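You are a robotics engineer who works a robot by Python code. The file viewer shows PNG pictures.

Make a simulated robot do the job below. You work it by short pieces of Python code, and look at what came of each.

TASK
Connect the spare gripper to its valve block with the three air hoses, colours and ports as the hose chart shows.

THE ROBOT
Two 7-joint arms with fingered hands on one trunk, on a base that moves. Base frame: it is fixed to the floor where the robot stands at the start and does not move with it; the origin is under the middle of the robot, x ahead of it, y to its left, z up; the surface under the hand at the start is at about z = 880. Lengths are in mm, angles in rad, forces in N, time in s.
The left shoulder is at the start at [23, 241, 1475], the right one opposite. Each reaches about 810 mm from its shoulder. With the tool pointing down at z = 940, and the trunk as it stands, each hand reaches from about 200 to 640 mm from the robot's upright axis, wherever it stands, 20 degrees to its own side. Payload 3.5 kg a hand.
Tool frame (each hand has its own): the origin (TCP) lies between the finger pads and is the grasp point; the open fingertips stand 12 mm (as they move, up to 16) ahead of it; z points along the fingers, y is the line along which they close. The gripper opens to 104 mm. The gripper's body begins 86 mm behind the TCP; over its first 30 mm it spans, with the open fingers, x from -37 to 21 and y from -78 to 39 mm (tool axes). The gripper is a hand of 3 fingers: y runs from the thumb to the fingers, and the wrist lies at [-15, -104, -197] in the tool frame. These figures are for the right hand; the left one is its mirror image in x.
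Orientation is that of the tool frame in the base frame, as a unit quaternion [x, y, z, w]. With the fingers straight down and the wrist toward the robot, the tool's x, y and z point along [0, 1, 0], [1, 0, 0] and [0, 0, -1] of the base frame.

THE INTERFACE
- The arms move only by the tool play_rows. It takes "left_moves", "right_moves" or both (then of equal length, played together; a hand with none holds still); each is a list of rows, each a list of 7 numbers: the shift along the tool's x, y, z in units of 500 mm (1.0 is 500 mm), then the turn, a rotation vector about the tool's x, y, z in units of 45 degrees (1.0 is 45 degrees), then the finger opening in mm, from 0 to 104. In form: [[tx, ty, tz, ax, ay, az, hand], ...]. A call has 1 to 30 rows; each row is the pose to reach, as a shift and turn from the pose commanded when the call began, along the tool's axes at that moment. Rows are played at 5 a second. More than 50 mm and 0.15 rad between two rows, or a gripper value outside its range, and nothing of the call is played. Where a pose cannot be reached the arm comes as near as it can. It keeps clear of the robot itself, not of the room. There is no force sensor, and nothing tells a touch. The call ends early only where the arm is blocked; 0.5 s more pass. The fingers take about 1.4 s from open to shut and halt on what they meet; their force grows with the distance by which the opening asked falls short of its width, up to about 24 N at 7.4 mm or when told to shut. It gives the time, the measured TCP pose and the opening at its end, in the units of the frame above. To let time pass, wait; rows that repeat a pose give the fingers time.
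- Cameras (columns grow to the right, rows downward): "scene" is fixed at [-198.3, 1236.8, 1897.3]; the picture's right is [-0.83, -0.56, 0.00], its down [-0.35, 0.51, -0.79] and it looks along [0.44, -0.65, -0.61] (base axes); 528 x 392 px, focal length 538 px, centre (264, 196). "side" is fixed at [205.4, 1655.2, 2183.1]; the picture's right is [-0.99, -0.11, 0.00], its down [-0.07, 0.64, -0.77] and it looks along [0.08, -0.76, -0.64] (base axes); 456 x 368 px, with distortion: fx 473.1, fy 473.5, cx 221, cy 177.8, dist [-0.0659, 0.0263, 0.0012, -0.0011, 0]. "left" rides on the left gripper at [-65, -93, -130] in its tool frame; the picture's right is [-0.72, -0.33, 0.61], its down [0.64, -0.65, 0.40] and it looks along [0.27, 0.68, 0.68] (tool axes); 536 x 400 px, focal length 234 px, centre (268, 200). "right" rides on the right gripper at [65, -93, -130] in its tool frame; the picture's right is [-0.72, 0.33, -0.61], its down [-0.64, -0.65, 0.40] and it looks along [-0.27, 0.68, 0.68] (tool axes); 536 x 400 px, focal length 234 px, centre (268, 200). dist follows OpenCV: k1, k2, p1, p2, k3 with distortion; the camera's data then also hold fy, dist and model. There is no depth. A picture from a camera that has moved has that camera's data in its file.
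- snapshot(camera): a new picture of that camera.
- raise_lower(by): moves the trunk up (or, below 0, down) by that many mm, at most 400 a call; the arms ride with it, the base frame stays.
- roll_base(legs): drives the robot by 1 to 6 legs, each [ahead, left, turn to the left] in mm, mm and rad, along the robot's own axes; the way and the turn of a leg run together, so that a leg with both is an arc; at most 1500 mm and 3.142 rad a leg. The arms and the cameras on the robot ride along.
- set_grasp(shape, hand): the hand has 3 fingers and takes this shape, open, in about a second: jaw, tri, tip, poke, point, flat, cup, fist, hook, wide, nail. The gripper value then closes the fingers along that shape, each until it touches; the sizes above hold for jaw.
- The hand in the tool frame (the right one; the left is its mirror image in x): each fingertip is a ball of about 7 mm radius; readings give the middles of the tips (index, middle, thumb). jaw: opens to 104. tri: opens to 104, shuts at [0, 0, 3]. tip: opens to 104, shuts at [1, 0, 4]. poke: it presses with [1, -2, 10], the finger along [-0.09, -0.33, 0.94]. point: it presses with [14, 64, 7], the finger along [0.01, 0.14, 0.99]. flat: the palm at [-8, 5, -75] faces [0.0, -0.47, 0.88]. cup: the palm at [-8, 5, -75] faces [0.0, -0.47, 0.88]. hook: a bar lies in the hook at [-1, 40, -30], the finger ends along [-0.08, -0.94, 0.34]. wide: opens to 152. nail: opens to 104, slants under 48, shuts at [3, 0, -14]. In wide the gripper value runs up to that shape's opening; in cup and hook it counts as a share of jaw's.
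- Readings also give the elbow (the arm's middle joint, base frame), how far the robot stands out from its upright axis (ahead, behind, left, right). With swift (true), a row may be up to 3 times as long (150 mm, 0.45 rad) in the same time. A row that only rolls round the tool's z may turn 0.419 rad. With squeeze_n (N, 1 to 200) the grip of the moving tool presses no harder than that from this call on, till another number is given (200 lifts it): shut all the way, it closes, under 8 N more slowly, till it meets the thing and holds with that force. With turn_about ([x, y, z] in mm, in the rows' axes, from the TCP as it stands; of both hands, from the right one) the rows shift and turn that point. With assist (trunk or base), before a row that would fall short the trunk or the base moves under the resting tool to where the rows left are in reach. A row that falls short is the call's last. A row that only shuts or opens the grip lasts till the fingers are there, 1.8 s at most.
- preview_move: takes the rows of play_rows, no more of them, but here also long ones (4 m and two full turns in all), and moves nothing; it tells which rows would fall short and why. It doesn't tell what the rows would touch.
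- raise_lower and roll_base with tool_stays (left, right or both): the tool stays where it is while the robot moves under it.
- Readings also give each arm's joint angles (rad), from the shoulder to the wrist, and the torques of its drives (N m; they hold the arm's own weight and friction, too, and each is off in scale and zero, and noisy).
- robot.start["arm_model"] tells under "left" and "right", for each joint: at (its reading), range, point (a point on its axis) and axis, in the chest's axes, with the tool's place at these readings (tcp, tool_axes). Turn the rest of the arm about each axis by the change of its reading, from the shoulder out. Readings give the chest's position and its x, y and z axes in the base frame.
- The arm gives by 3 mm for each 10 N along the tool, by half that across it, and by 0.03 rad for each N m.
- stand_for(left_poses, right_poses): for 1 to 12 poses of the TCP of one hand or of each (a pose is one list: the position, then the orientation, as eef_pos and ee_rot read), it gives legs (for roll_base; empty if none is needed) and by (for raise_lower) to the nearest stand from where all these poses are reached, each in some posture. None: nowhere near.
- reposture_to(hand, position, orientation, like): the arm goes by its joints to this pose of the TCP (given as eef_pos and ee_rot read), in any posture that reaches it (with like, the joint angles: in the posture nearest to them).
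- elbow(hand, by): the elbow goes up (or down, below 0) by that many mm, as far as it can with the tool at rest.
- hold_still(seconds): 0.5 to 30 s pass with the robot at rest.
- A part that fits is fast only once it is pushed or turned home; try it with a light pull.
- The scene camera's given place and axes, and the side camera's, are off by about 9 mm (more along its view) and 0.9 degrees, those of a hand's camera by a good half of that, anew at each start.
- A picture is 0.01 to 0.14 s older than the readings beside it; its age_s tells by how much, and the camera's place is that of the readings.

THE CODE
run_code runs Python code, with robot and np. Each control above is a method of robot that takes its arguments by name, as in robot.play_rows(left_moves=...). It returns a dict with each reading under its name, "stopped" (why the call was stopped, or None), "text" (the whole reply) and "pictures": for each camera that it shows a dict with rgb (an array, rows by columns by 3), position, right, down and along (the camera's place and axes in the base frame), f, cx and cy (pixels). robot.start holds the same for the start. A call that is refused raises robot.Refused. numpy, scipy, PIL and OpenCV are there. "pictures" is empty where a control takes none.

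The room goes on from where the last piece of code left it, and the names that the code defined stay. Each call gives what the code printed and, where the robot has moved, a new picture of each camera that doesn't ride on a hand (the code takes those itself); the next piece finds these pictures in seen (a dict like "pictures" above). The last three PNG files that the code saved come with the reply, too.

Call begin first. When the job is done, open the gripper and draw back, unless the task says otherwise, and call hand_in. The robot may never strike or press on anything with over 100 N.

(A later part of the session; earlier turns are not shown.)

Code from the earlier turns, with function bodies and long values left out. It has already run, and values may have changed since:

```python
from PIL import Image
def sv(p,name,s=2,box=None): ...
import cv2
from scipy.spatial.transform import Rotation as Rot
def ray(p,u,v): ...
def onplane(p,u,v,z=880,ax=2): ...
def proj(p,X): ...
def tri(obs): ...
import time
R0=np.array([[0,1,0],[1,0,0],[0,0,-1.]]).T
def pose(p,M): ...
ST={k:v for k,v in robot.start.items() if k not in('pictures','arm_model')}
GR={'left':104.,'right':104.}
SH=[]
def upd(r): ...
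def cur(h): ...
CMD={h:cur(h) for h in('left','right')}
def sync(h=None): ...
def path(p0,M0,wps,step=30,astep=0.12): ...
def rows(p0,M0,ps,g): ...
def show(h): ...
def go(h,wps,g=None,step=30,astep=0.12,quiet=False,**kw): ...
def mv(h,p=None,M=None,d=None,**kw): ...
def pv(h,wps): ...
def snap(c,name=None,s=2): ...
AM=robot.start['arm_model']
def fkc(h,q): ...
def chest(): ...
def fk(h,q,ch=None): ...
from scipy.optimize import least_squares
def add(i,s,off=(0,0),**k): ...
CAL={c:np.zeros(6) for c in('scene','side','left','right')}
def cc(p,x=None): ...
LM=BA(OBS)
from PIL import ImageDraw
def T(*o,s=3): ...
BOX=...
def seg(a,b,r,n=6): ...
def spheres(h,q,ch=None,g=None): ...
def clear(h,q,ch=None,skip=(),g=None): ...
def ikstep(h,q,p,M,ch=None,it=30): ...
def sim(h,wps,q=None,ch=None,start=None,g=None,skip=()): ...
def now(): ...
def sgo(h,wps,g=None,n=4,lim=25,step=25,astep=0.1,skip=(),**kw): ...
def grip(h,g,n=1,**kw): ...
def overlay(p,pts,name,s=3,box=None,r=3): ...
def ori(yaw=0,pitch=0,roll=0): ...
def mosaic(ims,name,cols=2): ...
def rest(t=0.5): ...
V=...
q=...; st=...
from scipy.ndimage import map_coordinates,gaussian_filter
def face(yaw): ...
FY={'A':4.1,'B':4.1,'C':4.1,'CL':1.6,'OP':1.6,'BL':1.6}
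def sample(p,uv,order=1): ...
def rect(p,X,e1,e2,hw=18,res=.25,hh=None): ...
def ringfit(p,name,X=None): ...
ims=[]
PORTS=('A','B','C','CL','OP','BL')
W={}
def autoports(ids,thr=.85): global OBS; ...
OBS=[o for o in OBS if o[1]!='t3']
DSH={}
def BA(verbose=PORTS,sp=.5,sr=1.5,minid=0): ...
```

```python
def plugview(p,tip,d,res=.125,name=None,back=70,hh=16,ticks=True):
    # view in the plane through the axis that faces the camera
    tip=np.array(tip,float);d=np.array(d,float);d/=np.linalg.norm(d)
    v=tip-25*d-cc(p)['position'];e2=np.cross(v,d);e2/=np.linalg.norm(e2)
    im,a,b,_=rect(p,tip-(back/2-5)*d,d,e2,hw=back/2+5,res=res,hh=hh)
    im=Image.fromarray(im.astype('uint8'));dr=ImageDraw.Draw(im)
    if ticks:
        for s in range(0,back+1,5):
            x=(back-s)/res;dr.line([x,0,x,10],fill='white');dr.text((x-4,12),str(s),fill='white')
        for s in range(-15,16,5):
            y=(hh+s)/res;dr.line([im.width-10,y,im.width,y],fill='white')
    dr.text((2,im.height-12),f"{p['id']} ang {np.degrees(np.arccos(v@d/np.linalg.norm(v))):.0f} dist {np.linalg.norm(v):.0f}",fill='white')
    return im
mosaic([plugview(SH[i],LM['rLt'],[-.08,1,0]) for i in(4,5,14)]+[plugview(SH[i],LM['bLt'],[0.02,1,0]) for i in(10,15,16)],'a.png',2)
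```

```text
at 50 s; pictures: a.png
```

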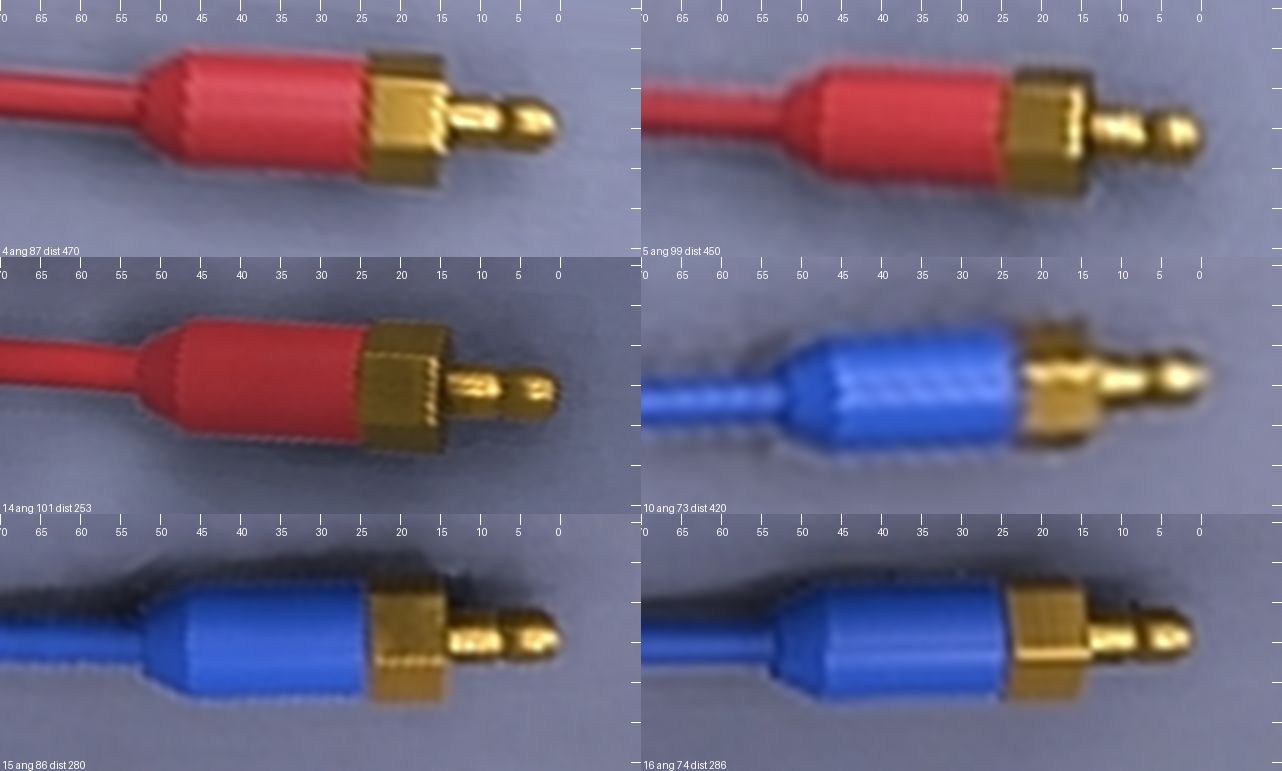

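```python
def fine(h,p=None,M=None,n=3,tol=.35,atol=.15,quiet=False):
    p=CMD[h][0] if p is None else np.array(p,float);M=CMD[h][1] if M is None else M
    for k in range(n):
        pm,Mm=cur(h)
        if np.linalg.norm(p-pm)<tol and np.degrees(Rot.from_matrix(Mm.T@M).magnitude())<atol:break
        assert np.linalg.norm(p-pm)<8
        r=upd(robot.play_rows(**{h+'_moves':rows(pm,Mm,[(p,M)]*2,GR[h])}))
        if r['stopped']:break
    CMD[h]=(p,M)
    if not quiet:show(h)
def unit(v): v=np.array(v,float);return v/np.linalg.norm(v)
def dirv(yaw,el=0): a,e=np.radians([yaw,el]);return np.array([np.cos(a)*np.cos(e),np.sin(a)*np.cos(e),np.sin(e)])
tip=LM['rLt'].copy();d=dirv(95.5)
G=tip-37*d
print(G)
w=[([G[0]+40,G[1]+60,990],ori(0,0,0))]
sim('left',w);sgo('left',w,n=8);rest();p1=snap('left')
w=[([G[0],G[1]+30,935],ori(5,0,8))]
sim('left',w);sgo('left',w,n=8);fine('left');rest();p2=snap('left','b.png')
mosaic([plugview(p,tip,d) for p in (SH[14],p1,p2)],'a.png',2)
```

```text
[174.4 481.3 890.6]
sim left ikerr 0.044 q [-0.26, 0.62, -0.28, 2.51, 0.11, -1.45, 0.65] elbow [ -91.7  720.9 1099. ] [(86, 'fing', 'table'), (86, 'thumb', 'table'), (94, 'fing', 'vbody'), (108, 'fing', 'valves'), (150, 'thumb', 'vbody')]
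t: 52.8
left_eef_pos: [233.4, 538.6, 990.2]
left_ee_rot: [0.736, 0.676, -0.008, 0.017]
left_opening: 42.7
left_shape: jaw
left_fingertips: [[-6.8, 28.3, 3.6], [10.6, 30.2, 4.2], [0.4, -29.5, 2.4]]
left_joint angles: [-0.272, 0.545, -0.166, 2.51, 0.222, -1.41, 0.475]
left_joint torques: [2.81, 4.58, 0.86, 3.85, -0.01, 0.3, 0.07]
left_elbow: [-100.5, 707.3, 1089.6]
left hand out of reach, approached as far as the arm can: row 2 (row 2: joint 4 at its end (1 is at the shoulder); short by 17.0 mm and 0.087 rad)
right_eef_pos: [343.4, -9.6, 1183.8]
right_ee_rot: [0.706, 0.709, 0.0, -0.002]
right_opening: 103.8
right_shape: jaw
right_fingertips: [[5.7, 58.2, 2.5], [-10.8, 58.8, 4.8], [-0.2, -58.7, 1.5]]
right_joint angles: [0.658, 1.079, -0.272, 2.255, 1.009, -1.662, 0.717]
right_joint torques: [8.76, 5.42, 4.52, 0.83, -0.3, 0.41, 0.15]
right_elbow: [65.1, -190.3, 1239.8]
left joints allow a turn about the tool's z of: [4.887, 0.0]
trunk travel left (down, up): [-440.0, 314.0]
robot x, y, heading: [-82.4, 310.1, 0.004]
stands out: [499.0, 240.0, 461.0, 580.0]
chest position: [-63.8, 310.8, 1346.4]
chest axes: [[0.9991, 0.0001, -0.0432], [-0.0001, 1.0, -0.0002], [0.0432, 0.0002, 0.9991]]
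left t 52.8 pos [233.4 538.6 990.2] err [19.  -2.7  0.2] rot err deg [-2.  -0.7 -4.9] open 42.7 elbow [-100.5, 707.3, 1089.6] q [-0.27, 0.55, -0.17, 2.51, 0.22, -1.41, 0.47]
shot 18 left
sim left ikerr 0.004 q [-0.45, 0.35, -0.47, 2.46, -0.43, -1.42, 0.6] elbow [-157.   642.7 1079.7] [(39, 'fing', 'table'), (40, 'thumb', 'table'), (114, 'palm', 'table'), (151, 'cam', 'table'), (163, 'wrist', 'table')]
t: 54.0
left_eef_pos: [225.3, 535.4, 981.8]
left_ee_rot: [0.731, 0.683, -0.002, 0.009]
left_opening: 42.7
left_shape: jaw
left_fingertips: [[-6.8, 28.3, 3.6], [10.6, 30.2, 4.2], [0.4, -29.5, 2.4]]
left_joint angles: [-0.297, 0.525, -0.202, 2.512, 0.147, -1.408, 0.485]
left_joint torques: [1.44, 3.13, 0.5, 4.3, -0.17, 0.3, 0.17]
left_elbow: [-109.0, 697.0, 1086.7]
left hand out of reach, approached as far as the arm can: row 1 (row 1: joint 4 at its end (1 is at the shoulder); short by 11.0 mm and 0.035 rad)
right_eef_pos: [343.4, -9.7, 1183.8]
right_ee_rot: [0.706, 0.709, 0.0, -0.002]
right_opening: 103.8
right_shape: jaw
right_fingertips: [[5.7, 58.2, 2.5], [-10.8, 58.8, 4.8], [-0.2, -58.7, 1.5]]
right_joint angles: [0.658, 1.079, -0.272, 2.255, 1.009, -1.662, 0.717]
right_joint torques: [8.07, 5.68, 4.61, 0.23, -0.29, 0.52, 0.07]
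right_elbow: [65.1, -190.3, 1239.8]
left joints allow a turn about the tool's z of: [5.061, 0.0]
trunk travel left (down, up): [-440.0, 314.0]
robot x, y, heading: [-82.4, 310.0, 0.004]
stands out: [499.0, 240.0, 454.0, 580.0]
chest position: [-63.9, 310.8, 1346.4]
chest axes: [[0.9991, 0.0001, -0.0432], [-0.0001, 1.0, -0.0002], [0.0432, 0.0002, 0.9991]]
left t 54.0 pos [225.3 535.4 981.8] err [50.9 24.1 46.8] rot err deg [-8.9 -0.7 -8.9] open 42.7 elbow [-109.0, 697.0, 1086.7] q [-0.3, 0.53, -0.2, 2.51, 0.15, -1.41, 0.48]
left t 54.0 pos [225.3 535.4 981.8] err [0. 0. 0.] rot err deg [0. 0. 0.] open 42.7 elbow [-109.0, 697.0, 1086.7] q [-0.3, 0.53, -0.2, 2.51, 0.15, -1.41, 0.48]
shot 19 left
at 55 s; pictures: scene, side, b.png, a.png
```

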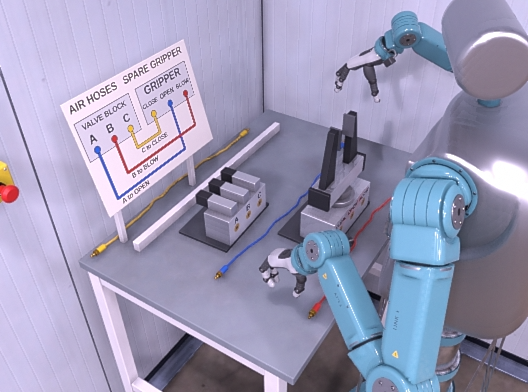

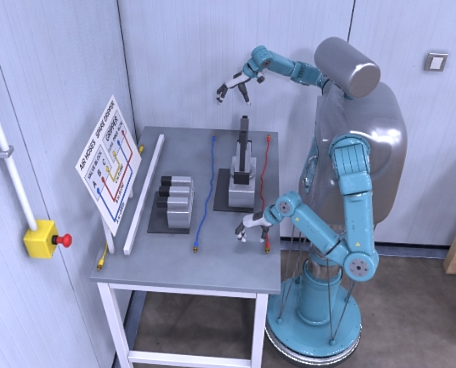

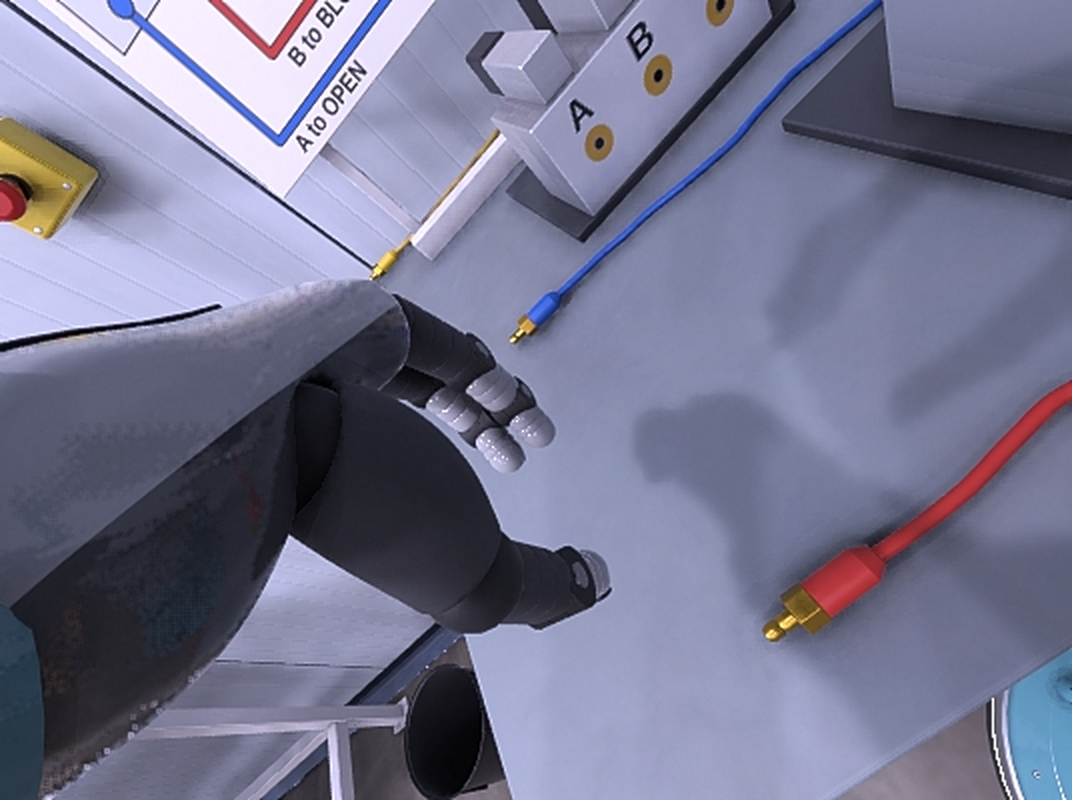

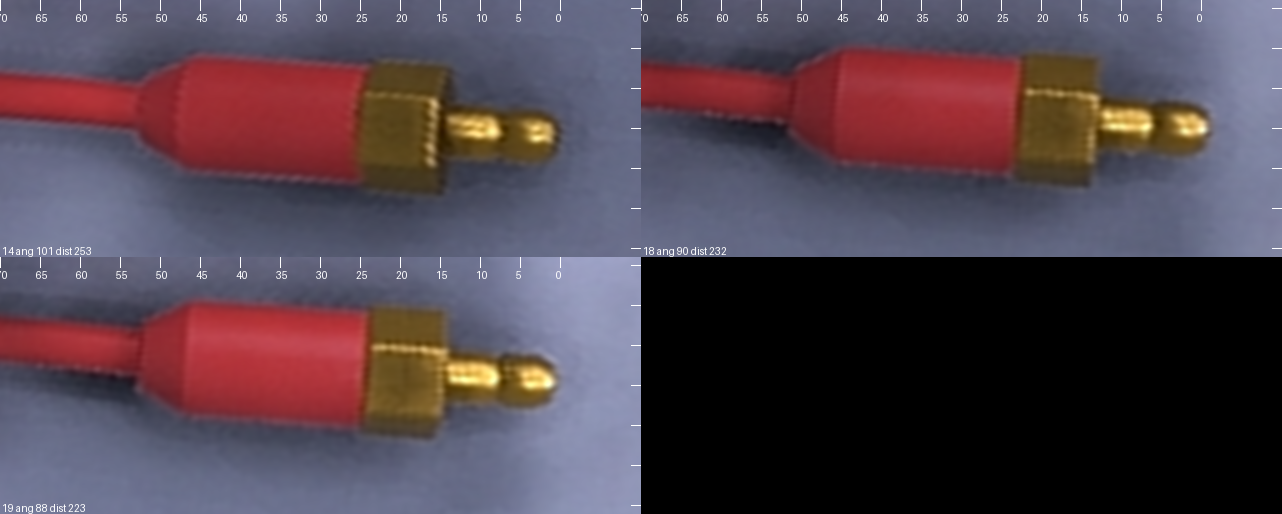

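```python
from scipy.ndimage import distance_transform_edt
class Halt(Exception): pass
_go=go
def go(h,wps,g=None,step=30,astep=0.12,quiet=False,**kw):
    if g is not None: GR[h]=g
    ps=path(*CMD[h],wps,step,astep)
    while ps:
        p0,M0=CMD[h];n=min(30,len(ps))
        while n>1 and np.linalg.norm(Rot.from_matrix(M0.T@ps[n-1][1]).as_rotvec())>2.6: n-=1
        ch,ps=ps[:n],ps[n:]
        r=upd(robot.play_rows(**{h+'_moves':rows(p0,M0,ch,GR[h])},**kw));CMD[h]=ch[-1]
        if r['stopped'] or 'out of reach' in r['text'] or np.linalg.norm(cur(h)[0]-ch[-1][0])>8:
            print([l for l in r['text'].split('\n') if 'reach' in l or 'stop' in l]);show(h);sync(h);raise Halt()
    if not quiet: show(h)
    return True
_sgo=sgo
def sgo(*a,**k):
    if not _sgo(*a,**k): raise Halt()
    return True
def base(a=0,l=0,t=0,**k):
    r=upd(robot.roll_base(legs=[[a,l,t]],**k));sync();now()
    if r['stopped']: raise Halt()
def trunk(by,**k):
    r=upd(robot.raise_lower(by=by,**k));sync();now()
    if r['stopped']: raise Halt()
# plug SDF table
_r=.1;_s=np.arange(-25,90,_r);_q=np.arange(0,40,_r)
prof=lambda s:np.interp(s,[-.01,0,.4,1,2,3,13.99,14,24,24.01,47,53,58,58.01],[0,.8,1.6,2.3,2.9,3.05,3.05,7.7,7.7,7.2,7.2,3,3,0],left=0,right=0)
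_in=_q[None,:]<prof(_s)[:,None];SDF=(distance_transform_edt(~_in)-distance_transform_edt(_in))*_r
def fg(rgb,col):
    a=rgb.astype(float);R_,G_,B_=a[...,0],a[...,1],a[...,2];I=a.sum(-1)/3+25
    br=np.clip((((R_+G_)/2-B_)/I+.10)/.42,0,1)
    if col=='red':c=np.clip(((R_-(G_+B_)/2)/I+.02)/.7,0,1)
    elif col=='blue':c=np.clip(((B_-R_)/I-.3)/.55,0,1)
    else:c=br
    return np.maximum(br,c)
def plugfit(obs,tip,d,col,smax=50,occl=None,prior=(20,20,20,.5),zfix=None,verbose=True,mask=None):
    # obs: list of (shot, frame) ; frame=(p,M) maps fit coords to base (None = base)
    x=np.r_[tip,0,0];d0=unit(d)
    for it in range(2):
        e1=unit(np.cross(d0,[0.01,0.02,1]));e2=np.cross(d0,e1);D_=[]
        for p,fr in obs:
            c=cc(p);fp,fM=fr if fr is not None else (np.zeros(3),np.eye(3))
            o=fM.T@(c['position']-fp);B=fM.T@np.stack([c['right'],c['down'],c['along']],1)
            H,Wd=p['rgb'].shape[:2];uu,vv=np.meshgrid(np.arange(Wd)+.5,np.arange(H)+.5)
            r=np.stack([(uu-c['cx'])/c['f'],(vv-c['cy'])/c['f'],np.ones_like(uu)],-1)@B.T;r/=np.linalg.norm(r,axis=-1,keepdims=True)
            w=o-x[:3];b=r@(-d0);dd=r@w;ee=w@(-d0);t=(b*ee-dd)/(1-b*b);s=(ee-b*dd)/(1-b*b)
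            rho=np.linalg.norm(o+t[...,None]*r-(x[:3]-s[...,None]*d0),axis=-1)
            m=(s>-9)&(s<smax)&(rho<(15 if it==0 else 12))&(t>0)
            if mask is not None and p['id'] in mask: m&=mask[p['id']]
            px=np.median(t[m])/c['f']*np.median(r[m]@B[:,2])**1.5
            D_.append((o,r[m],t[m],fg(p['rgb'],col)[m],px,s[m]))
        ts=np.arange(-14,14.1,.7)
        def res(y,soft):
            dv=unit(d0+y[3]*e1/30+y[4]*e2/30);out=[]
            for o,r,t,F,px,s0 in D_:
                X=o+(t[:,None]+ts)[...,None]*r[:,None]-y[:3];s=-(X@dv);rho=np.linalg.norm(X+s[...,None]*dv,axis=-1)
                sd=map_coordinates(SDF,[(s+25)/_r,rho/_r],order=1,mode='nearest').min(1)
                e=1/(1+np.exp(np.clip(sd/(px*soft),-30,30)))-F
                if occl is not None:e=np.where((s0>occl)&(e>0),e*.15,e)
                out.append(e)
            out.append((y[:3]-tip)/np.array(prior[:3]));out.append([(dv-unit(d))@e1/prior[3],(dv-unit(d))@e2/prior[3]])
            if zfix is not None:out.append([(y[2]-zfix)*20,dv[2]*600])
            return np.concatenate(out)
        for soft in([1.5,.5] if it==0 else [.35]):
            sol=least_squares(res,x,args=(soft,),diff_step=None,jac=lambda y,soft:np.stack([(res(y+.1*k,soft)-res(y-.1*k,soft))/.2 for k in np.eye(5)],1),loss='soft_l1',f_scale=.3,max_nfev=25);x=sol.x
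        d0=unit(d0+x[3]*e1/30+x[4]*e2/30);x[3:]=0
    if verbose:print('tip',x[:3].round(2).tolist(),'dir',d0.round(3).tolist(),'yaw %.1f el %.1f'%(np.degrees(np.arctan2(d0[1],d0[0])),np.degrees(np.arcsin(d0[2]))),'rms %.3f'%np.sqrt((sol.fun**2).mean()))
    return x[:3],d0
def pvw(p,tip,d,**k):
    im=plugview(p,tip,d,**k);dr=ImageDraw.Draw(im);ss=np.arange(0,56,.25)
    for sg in(1,-1):dr.line([((70-s)/.125,(16+sg*prof(s))/.125) for s in ss],fill='lime')
    return im
base(-80)
t0=time.time()
tip,d=plugfit([(SH[i],None) for i in(4,5,14,18,19)],LM['rLt'],dirv(95.5),'red');print(time.time()-t0)
tb,db=plugfit([(SH[i],None) for i in(9,10,15,16,19)],LM['bLt'],dirv(90),'blue')
mosaic([pvw(SH[i],tip,d) for i in (4,5,14,19)]+[pvw(SH[i],tb,db) for i in (15,16)],'a.png',2)
```

```text
left [145.8 536.5 982.5] elbow [-183.7, 693.9, 1086.7] [(86, 'fing', 'table'), (86, 'thumb', 'table'), (160, 'palm', 'table')]
right [ 261.7  -10.9 1185.3] elbow [-15.9, -194.5, 1237.1] [(98, 'upper', 'wallR'), (104, 'fing', 'gfing'), (104, 'fore', 'wallR')]
base [-160.6, 311.4, -0.002] chest [-144.6, 310.6, 1344.8] out [498.0, 240.0, 454.0, 580.0]
tip [171.61, 518.05, 887.02] dir [-0.025, 1.0, 0.006] yaw 91.4 el 0.3 rms 0.144
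43.07570433616638
tip [429.28, 542.31, 890.0] dir [-0.012, 1.0, 0.003] yaw 90.7 el 0.2 rms 0.143
at 56 s; pictures: scene, side, a.png
```

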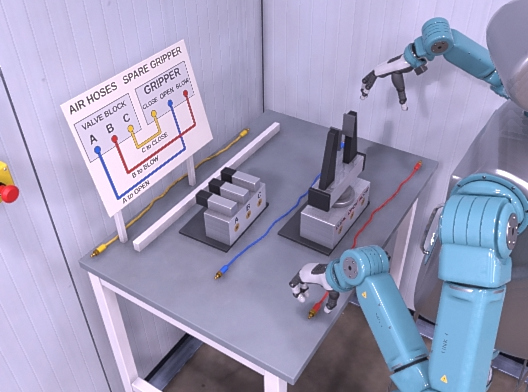

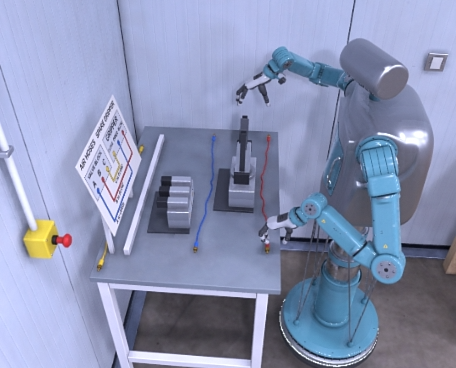

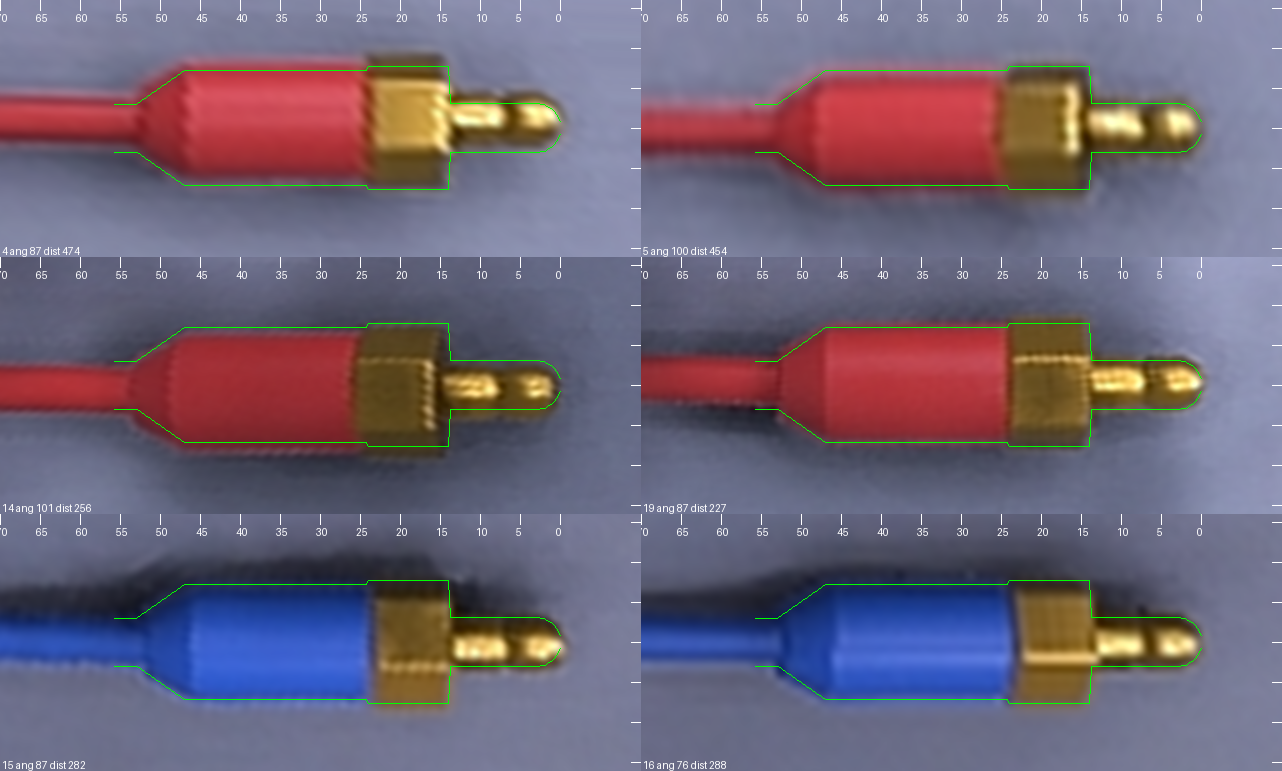

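```python
G=tip-37*d;Mg=ori(91.4-90,0,8)
sgo('left',[([G[0],G[1],960],Mg),([G[0],G[1],910],Mg)],n=8);fine('left');rest();p=snap('left','a.png')
mv('left',[G[0],G[1],898],step=6);fine('left')
for z in(897,896,895,894,893,892):
    mv('left',[G[0],G[1],z],quiet=True);rest();print(z,ST['left_eef_pos'],ST['left_fingertips'],ST['left_joint torques'])
p=snap('left');overlay(p,[],'b.png',s=6,box=(200,160,400,330))
```

```text
left t 57.7 pos [171.2 480.8 908.9] err [-1.3 -0.3 -1.1] rot err deg [0.1 0.1 0.1] open 42.7 elbow [-155.3, 621.8, 1054.5] q [-0.15, 0.29, -0.54, 2.19, -0.33, -1.41, 0.58]
  clear [(12, 'fing', 'table'), (13, 'thumb', 'table'), (86, 'palm', 'table'), (126, 'cam', 'table')]
left t 59.2 pos [173.8 482.  910.9] err [1.3 0.9 0.9] rot err deg [0.1 0.1 0.1] open 42.7 elbow [-153.3, 626.7, 1054.1] q [-0.14, 0.29, -0.53, 2.19, -0.32, -1.41, 0.58]
shot 20 left
left t 60.5 pos [174.4 480.8 897. ] err [ 1.9 -0.3 -1. ] rot err deg [ 0.  -0.  -0.1] open 42.7 elbow [-158.3, 625.1, 1053.3] q [-0.15, 0.29, -0.54, 2.15, -0.33, -1.37, 0.59]
left t 62.2 pos [171.1 480.  898.1] err [-1.4 -1.1  0.1] rot err deg [ 0.  -0.   0.1] open 42.7 elbow [-162.4, 623.8, 1051.2] q [-0.16, 0.29, -0.54, 2.15, -0.34, -1.37, 0.59]
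897 [171.0, 480.0, 898.0] [[-6.8, 28.3, 3.6], [10.6, 30.2, 4.2], [0.4, -29.5, 2.4]] [3.17, 0.33, 0.04, 4.49, -0.27, 0.26, 0.13]
896 [172.1, 481.1, 896.0] [[-6.8, 28.3, 3.6], [10.6, 30.2, 4.2], [0.4, -29.5, 2.4]] [3.25, 0.05, 0.0, 4.52, -0.25, 0.26, 0.13]
895 [172.3, 480.9, 896.2] [[-6.8, 28.3, 3.6], [10.6, 30.2, 4.2], [0.4, -29.5, 2.4]] [3.13, 0.22, -0.03, 4.48, -0.26, 0.27, 0.16]
894 [171.5, 479.5, 893.6] [[-6.8, 28.3, 3.6], [10.6, 30.2, 4.2], [0.4, -29.5, 2.4]] [3.11, 0.31, -0.06, 4.46, -0.25, 0.27, 0.13]
893 [171.1, 479.8, 894.4] [[-6.8, 28.3, 3.6], [10.6, 30.2, 4.2], [0.4, -29.5, 2.4]] [2.93, 0.24, -0.04, 4.5, -0.23, 0.24, 0.14]
892 [171.2, 479.7, 894.1] [[-6.8, 28.3, 3.6], [10.6, 30.2, 4.2], [0.4, -29.5, 2.4]] [1.97, 0.79, -0.23, 3.96, -0.08, 0.08, 0.09]
shot 21 left
at 68 s; pictures: scene, side, a.png, b.png
```

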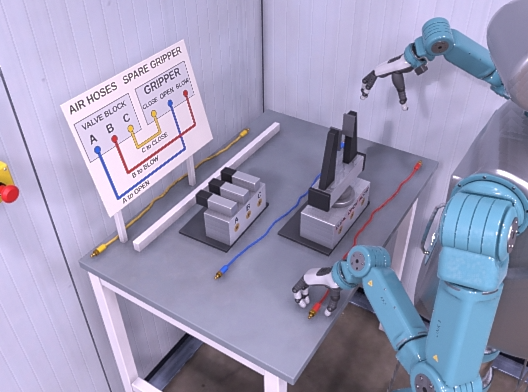

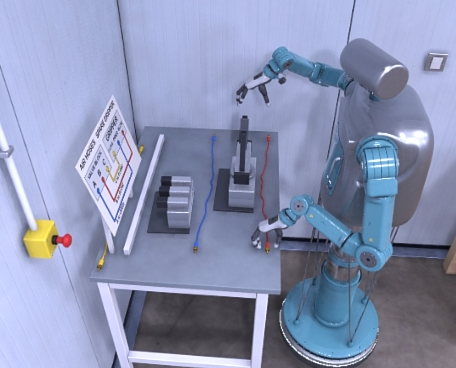

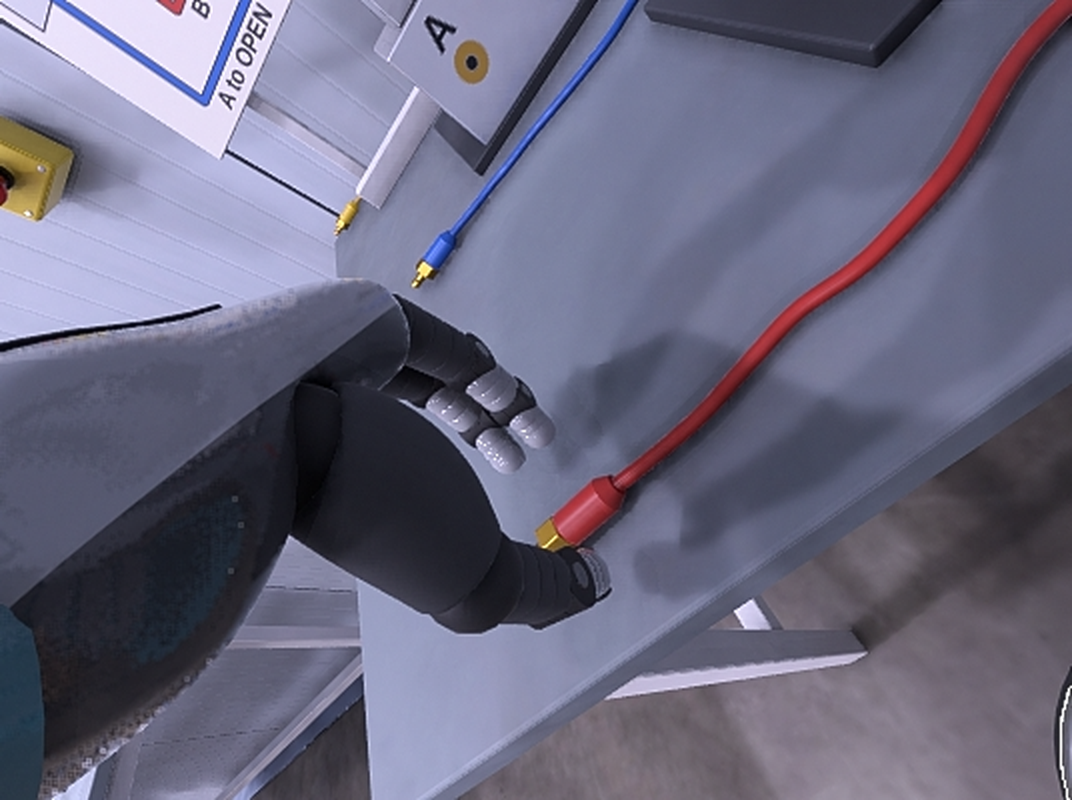

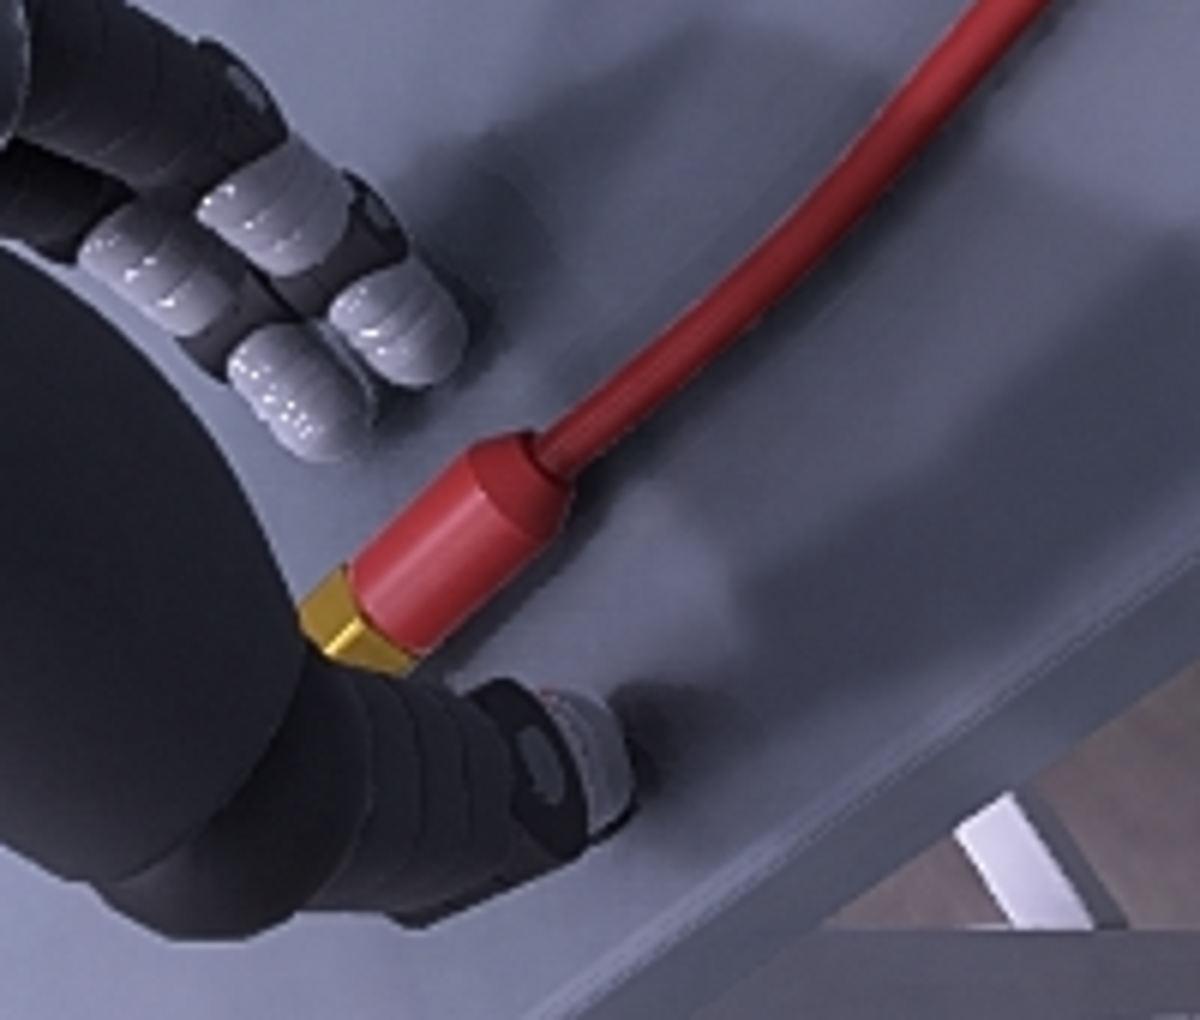

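```python
mv('left',d=[.8,0,1.2]);print(ST['left_joint torques'])
def close(h,gs=(34,28,23,19,15,11,7,3,0,0,0),**kw):
    GR[h]=gs[-1]
    for g in gs:
        upd(robot.play_rows(**{h+'_moves':[[0,0,0,0,0,0,float(g)]]},**kw))
    rest();print(h,'opening',ST[h+'_opening'],ST[h+'_fingertips'],ST[h+'_joint torques'])
close('left',(34,27,21,16,10,0))
p=snap('left');a=overlay(p,[],None,s=4,box=(200,160,400,330))
mv('left',d=[0,0,40],step=8);rest();print(ST['left_opening'],ST['left_fingertips'])
p=snap('left');b=overlay(p,[],None,s=4,box=(200,160,400,330));mosaic([a,b],'a.png')
```

```text
left t 68.4 pos [173.1 480.5 893.4] err [-0.2 -0.6  0.2] rot err deg [ 0.  -0.   0.1] open 42.7 elbow [-157.8, 625.3, 1051.7] q [-0.16, 0.29, -0.54, 2.13, -0.34, -1.35, 0.6]
[3.62, -0.46, -0.1, 4.25, -0.26, 0.2, 0.08]
left opening 11.0 [[-7.0, 12.1, 4.2], [10.5, 12.6, 2.3], [-0.4, -10.5, 1.6]] [2.01, 0.31, -0.25, 3.51, -0.01, 0.04, 0.08]
shot 22 left
left t 75.4 pos [171.7 481.2 933.3] err [-1.6  0.1  0.1] rot err deg [-0.1 -0.1  0.1] open 10.2 elbow [-145.3, 623.6, 1051.4] q [-0.12, 0.29, -0.54, 2.26, -0.31, -1.5, 0.55]
8.5 [[-4.8, 5.9, 2.1], [10.7, 6.1, 1.6], [1.9, 1.1, -1.8]]
shot 23 left
at 76 s; pictures: scene, side, a.png
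```

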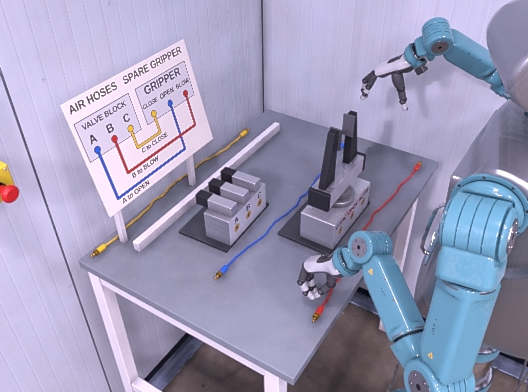

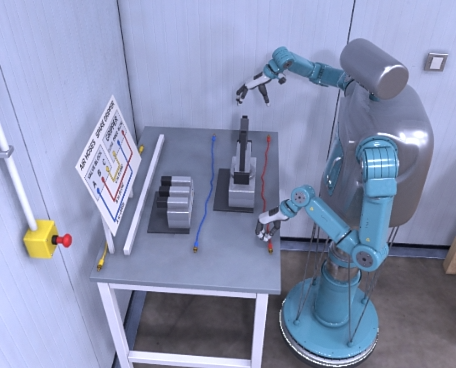

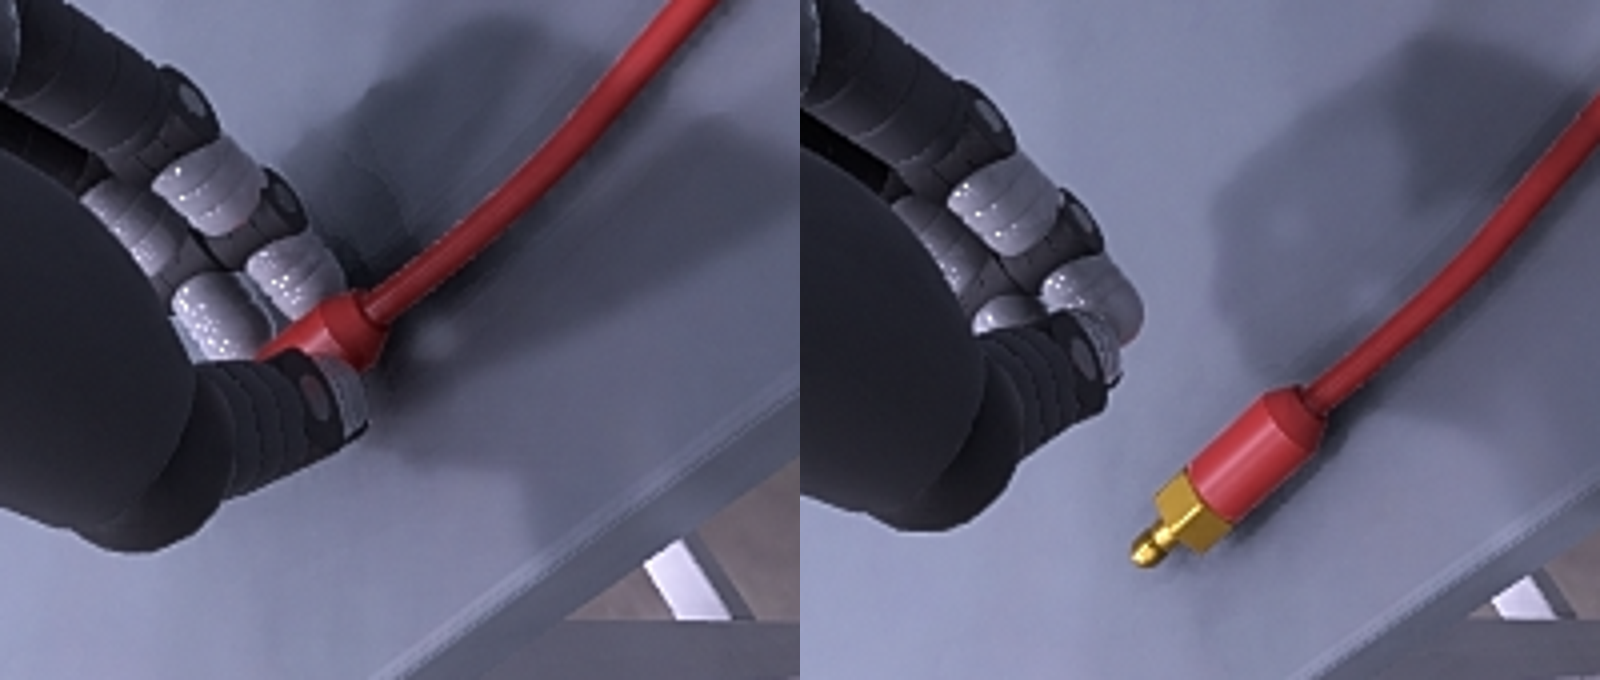

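```python
grip('left',44,n=3);mv('left',d=[20,30,5]);rest();p=snap('left','a.png')
def guess(p,uvt,uvb,s=2,z=889.):
    a=onplane(cc(p),uvt[0]/s,uvt[1]/s,z);b=onplane(cc(p),uvb[0]/s,uvb[1]/s,z);print(a,b,np.linalg.norm(a-b));return a,unit(a-b)
t0,d0=guess(SH[23],(200+(1136-800)/4,160+563/4),(200+(1316-800)/4,160+402/4),s=1)
tip,d=plugfit([(p,None),(SH[23],None)],t0,d0,'red',zfix=889)
mosaic([pvw(p,tip,d),pvw(SH[23],tip,d)],'b.png')
```

```text
left opening 43.1 [[-5.7, 29.0, 3.7], [10.6, 27.9, 4.2], [0.0, -29.4, 2.7]]
left t 78.6 pos [192.4 512.2 938.5] err [-0.9  1.1  0.3] rot err deg [-0.1 -0.   0.1] open 43.1 elbow [-136.8, 643.9, 1055.6] q [-0.09, 0.35, -0.44, 2.25, -0.19, -1.48, 0.51]
shot 24 left
[160.1 525.1 889. ] [163.8 469.9 889. ] 55.29649189879703
tip [159.25, 522.53, 889.01] dir [-0.08, 0.997, -0.0] yaw 94.6 el -0.0 rms 0.145
at 79 s; pictures: scene, side, a.png, b.png
```

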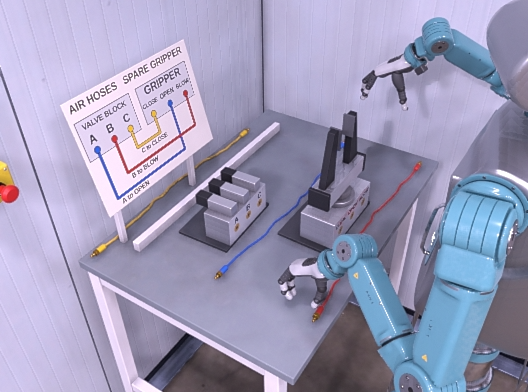

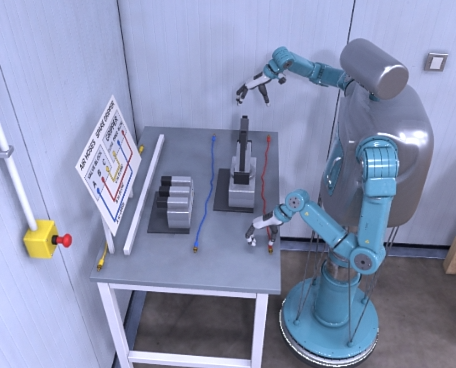

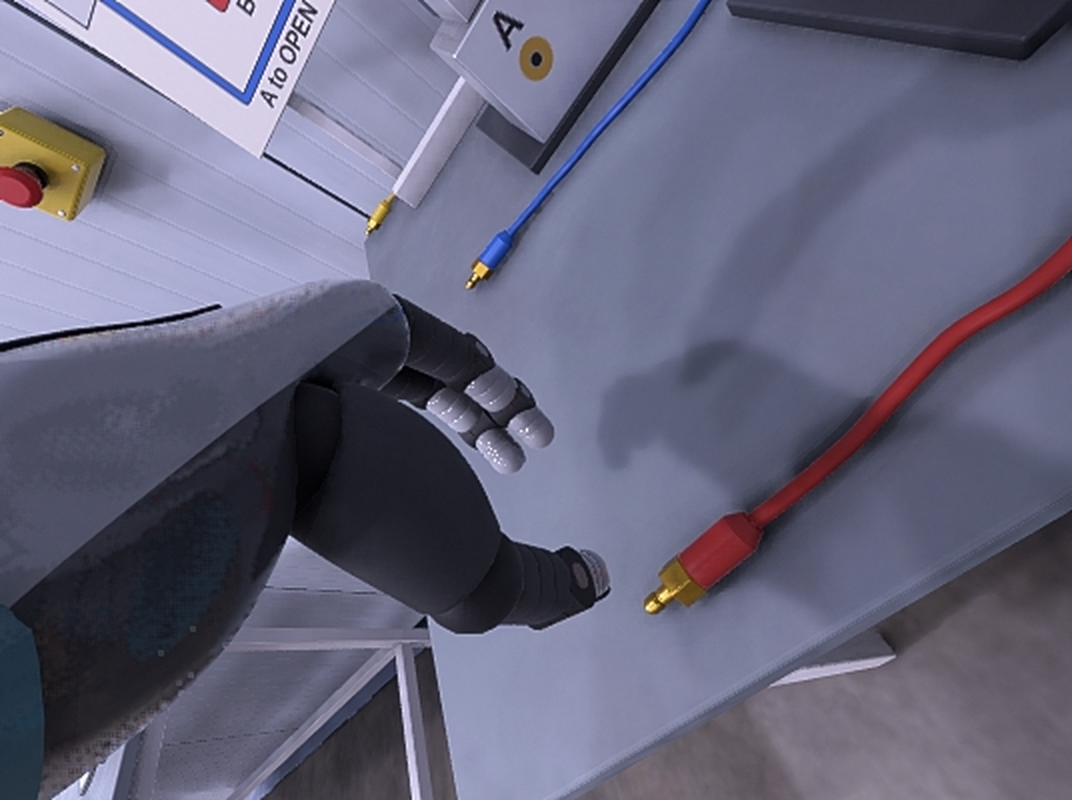

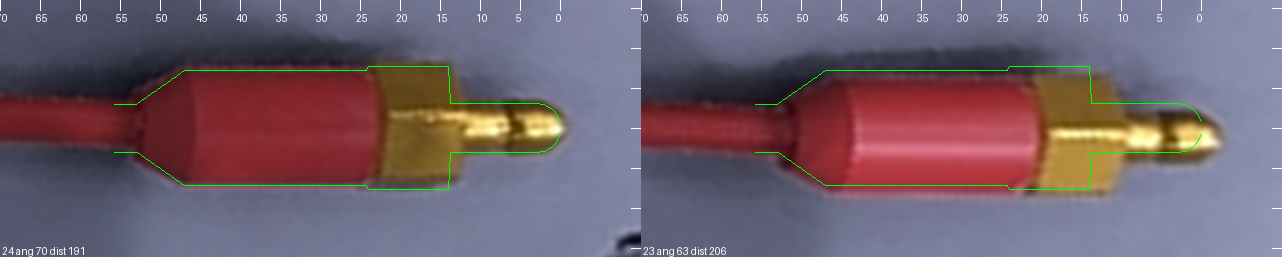

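```python
def rod(a,t):
    K=np.array([[0,-a[2],a[1]],[a[2],0,-a[0]],[-a[1],a[0],0]]);return np.eye(3)+np.sin(t)*K+(1-np.cos(t))*K@K
AX={h:np.array([unit(a) for a in AM[h]['axis']]) for h in AM};PT={h:np.array(AM[h]['point']) for h in AM}
def fkj(h,q,ch=None):
    c,C=ch or chest();m=AM[h];Rm=C.copy();t=c.copy();pts=np.zeros((7,3));ax=np.zeros((7,3))
    for i in range(7):
        pts[i]=Rm@PT[h][i]+t;ax[i]=Rm@AX[h][i];Rm=Rm@rod(AX[h][i],q[i]-m['at'][i]);t=pts[i]-Rm@PT[h][i]
    return Rm@np.array(m['tcp'])+t,Rm@np.array(m['tool_axes']).T,pts,ax
def fk(h,q,ch=None): return fkj(h,q,ch)[:3]
def ikstep(h,q,p,M,ch=None,it=30):
    q=np.array(q,float);rg=np.array(AM[h]['range']);ch=ch or chest()
    for k in range(it+1):
        a,B,pts,ax=fkj(h,q,ch);e=np.r_[(p-a)/300,cv2.Rodrigues(M@B.T)[0].ravel()]
        if np.linalg.norm(e)<1e-3 or k==it:break
        J=np.vstack([np.cross(ax,a-pts).T/300,ax.T]);free=np.ones(7)
        for _2 in range(3):
            Jf=J*free;dq=Jf.T@np.linalg.solve(Jf@Jf.T+1e-4*np.eye(6),e)
            bad=(((dq>0)&(q>rg[:,1]-1e-3))|((dq<0)&(q<rg[:,0]+1e-3)))&(free>0)
            if not bad.any():break
            free[bad]=0
        dq*=min(1,0.3/max(1e-9,np.abs(dq).max()));q=np.clip(q+dq,rg[:,0],rg[:,1])
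    return q,np.linalg.norm(e)
OTH={'left':'right','right':'left'}
def allsph(h,q,ch=None,g=None):
    ss=[s for v in spheres(h,q,ch,g).values() for s in v];return np.array([a for a,_ in ss]),np.array([b for _,b in ss])
def selfclear(h,q,qo=None,ch=None):
    C,r=allsph(h,q,ch);C2,r2=allsph(OTH[h],ST[OTH[h]+'_joint angles'] if qo is None else qo,ch)
    d1=(np.linalg.norm(C[:,None]-C2[None],axis=-1)-r[:,None]-r2[None]).min()
    c,Cm=ch or chest();Lc=(C[4:]-c)@Cm
    d2=(np.linalg.norm(np.maximum(np.maximum(np.array([-110,-100,-350])-Lc,Lc-np.array([70,100,250])),0),axis=1)-r[4:]-75).min()
    return round(d1),round(d2)
CAMT={'left':np.array([-65,-93,-130.]),'right':np.array([65,-93,-130.])}
CAMB={h:SH[i]['tcp'][1].T@np.stack([SH[i]['right'],SH[i]['down'],SH[i]['along']],1) for h,i in(('left',2),('right',3))}
def freepix(h,u,v,m=25):
    if h=='right':u=536-u
    return m<u<536-m and m<v<400-m and (u>305+m or v<130-m or (u>200+m and v<140+(u-200)*.75-m*1.3))
def los(a,b,skip=()):
    X=np.array(a)+(np.array(b)-a)*np.linspace(0,.93,30)[:,None]
    return not any(((X>lo)&(X<hi)).all(1).any() for n,(lo,hi) in BOX.items() if n not in skip)
def planview(h,tgt,vd,dist=(150,260),cone=15,N=4000,qo=None,ch=None,lim=30,top=3,seed=0,occl=False,q0=None):
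    rng=np.random.default_rng(seed);tgt=np.array(tgt,float);sg=1 if h=='right' else -1;out=[];q0=np.array(ST[h+'_joint angles'] if q0 is None else q0);n=0
    C2,r2=allsph(OTH[h],ST[OTH[h]+'_joint angles'] if qo is None else qo,ch)
    for _ in range(N):
        y,pt,rl=sg*rng.uniform(-50,140),rng.uniform(-85,25),rng.uniform(-70,70);M=ori(y,pt,rl)
        v=unit(unit(vd)+rng.normal(size=3)*np.radians(cone)/2);ds=rng.uniform(*dist);cp=tgt+ds*v
        x=(M@CAMB[h]).T@(-v)
        if x[2]<.3:continue
        u,w=268+234*x[0]/x[2],200+234*x[1]/x[2]
        if not freepix(h,u,w,35) or not los(cp,tgt):continue
        if occl:
            X=cp+(tgt-cp)*np.linspace(0,1,40)[:,None]
            if (np.linalg.norm(X[:,None]-C2[None],axis=-1)-r2).min()<6:continue
        p=cp-M@CAMT[h]
        if p[2]<915:continue
        q,e=ikstep(h,q0,p,M,ch)
        if e>2e-3:continue
        rg=np.array(AM[h]['range']);mg=np.minimum(q-rg[:,0],rg[:,1]-q).min()
        cl=clear(h,q,ch)[0];sc=selfclear(h,q,qo,ch)
        if cl[0]<lim or sc[0]<lim or sc[1]<25 or mg<.12:continue
        cost=ds*x[2]**1.5/100+.35*np.linalg.norm(q-q0)+2*np.arccos(min(1,v@unit(vd)))-min(cl[0],70)/150
        out.append((cost,p,M,(round(y),round(pt),round(rl)),(round(u),round(w)),round(ds),cl,sc,q))
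    out.sort(key=lambda t:t[0]);print(len(out),'candidates')
    for o in out[:top]:print(round(o[0],2),o[1],o[3:8],o[8].round(2).tolist())
    return [(o[1],o[2]) for o in out[:top]]
sgo('left',[([170,430,1040],ori(0))],n=8);grip('left',15,n=5);grip('right',0,n=1)
c=planview('right',cur('left')[0],[0,-1,0.1],cone=20)
```

```text
left t 80.8 pos [ 169.7  429.7 1040.7] err [-0.3 -0.3  0.7] rot err deg [-0.2 -0.   0.2] open 43.1 elbow [-81.6, 590.5, 1046.5] q [0.11, 0.18, -0.6, 2.49, -0.2, -1.9, 0.54]
  clear [(136, 'fing', 'grail'), (141, 'fing', 'gbody'), (144, 'fing', 'table'), (144, 'thumb', 'table')]
left opening 13.6 [[-5.5, 14.6, 3.2], [11.5, 14.5, 3.7], [-0.2, -15.0, 2.5]]
right opening 0.0 [[5.8, 2.2, 4.0], [-12.0, 3.2, 3.8], [-0.4, -7.3, 3.1]]
26 candidates
1.8 [ 268.   379.3 1119.1] ((104, -47, -60), (85, 87), 156, (51, 'wrist', 'gfing'), (38, 83)) [0.43, 0.46, -0.98, 1.96, -0.2, -0.04, 0.13]
2.26 [ 263.5  367.5 1135.6] ((108, -39, -54), (84, 111), 199, (32, 'wrist', 'gfing'), (54, 128)) [0.78, 0.64, -1.21, 2.03, 0.48, -0.1, -0.25]
2.32 [153.2 336.8 943.4] ((0, 23, 68), (71, 184), 203, (33, 'palm', 'gbody'), (107, 34)) [-0.08, 0.38, -0.63, 1.94, 0.71, -0.66, 1.12]
at 87 s; pictures: scene, side
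```

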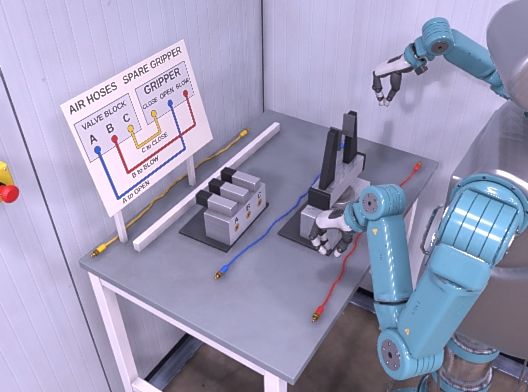

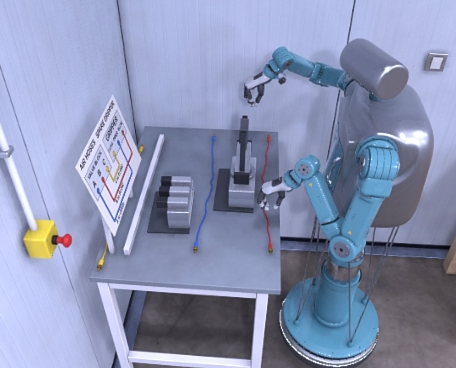

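```python
base(-200)
sgo('left',[([20,450,1060],ori(-20))],n=8)
tp,M=cur('left')
c=planview('right',tp,-M[:,0],cone=10,dist=(140,200),lim=45)
```

```text
left [ -28.9  430.5 1040.2] elbow [-279.0, 586.3, 1048.1] [(196, 'fing', 'table'), (217, 'thumb', 'table'), (256, 'palm', 'table')]
right [  62.5  -11.3 1184.9] elbow [-214.3, -190.9, 1241.8] [(99, 'upper', 'wallR'), (105, 'fore', 'wallR'), (198, 'fing', 'gfing')]
base [-358.6, 313.3, -0.0] chest [-342.0, 311.5, 1344.8] out [467.0, 240.0, 351.0, 580.0]
left t 90.5 pos [  18.8  448.3 1060. ] err [-1.2 -1.7  0. ] rot err deg [-0.  -0.2 -0.1] open 13.9 elbow [-232.9, 634.8, 1069.5] q [0.28, 0.33, -0.4, 2.38, 0.32, -1.79, 0.3]
  clear [(186, 'fing', 'table'), (201, 'thumb', 'table'), (250, 'fing', 'grail'), (255, 'palm', 'table')]
199 candidates
1.27 [ 125.9  386.9 1026.5] ((17, -43, 36), (48, 145), 140, (124, 'fing', 'grail'), (88, 65)) [0.38, 0.25, -0.84, 1.61, 0.22, -0.15, 0.64]
1.29 [ 138.5  367.5 1031.7] ((36, -46, 11), (53, 60), 151, (116, 'fing', 'gbody'), (90, 81)) [0.44, 0.31, -0.88, 1.66, 0.14, -0.23, 0.5]
1.29 [ 63.3 403.2 956.8] ((2, 0, 66), (58, 176), 148, (72, 'fing', 'table'), (91, 52)) [0.28, 0.23, -0.83, 1.54, 0.73, -0.32, 0.88]
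at 91 s; pictures: scene, side
```

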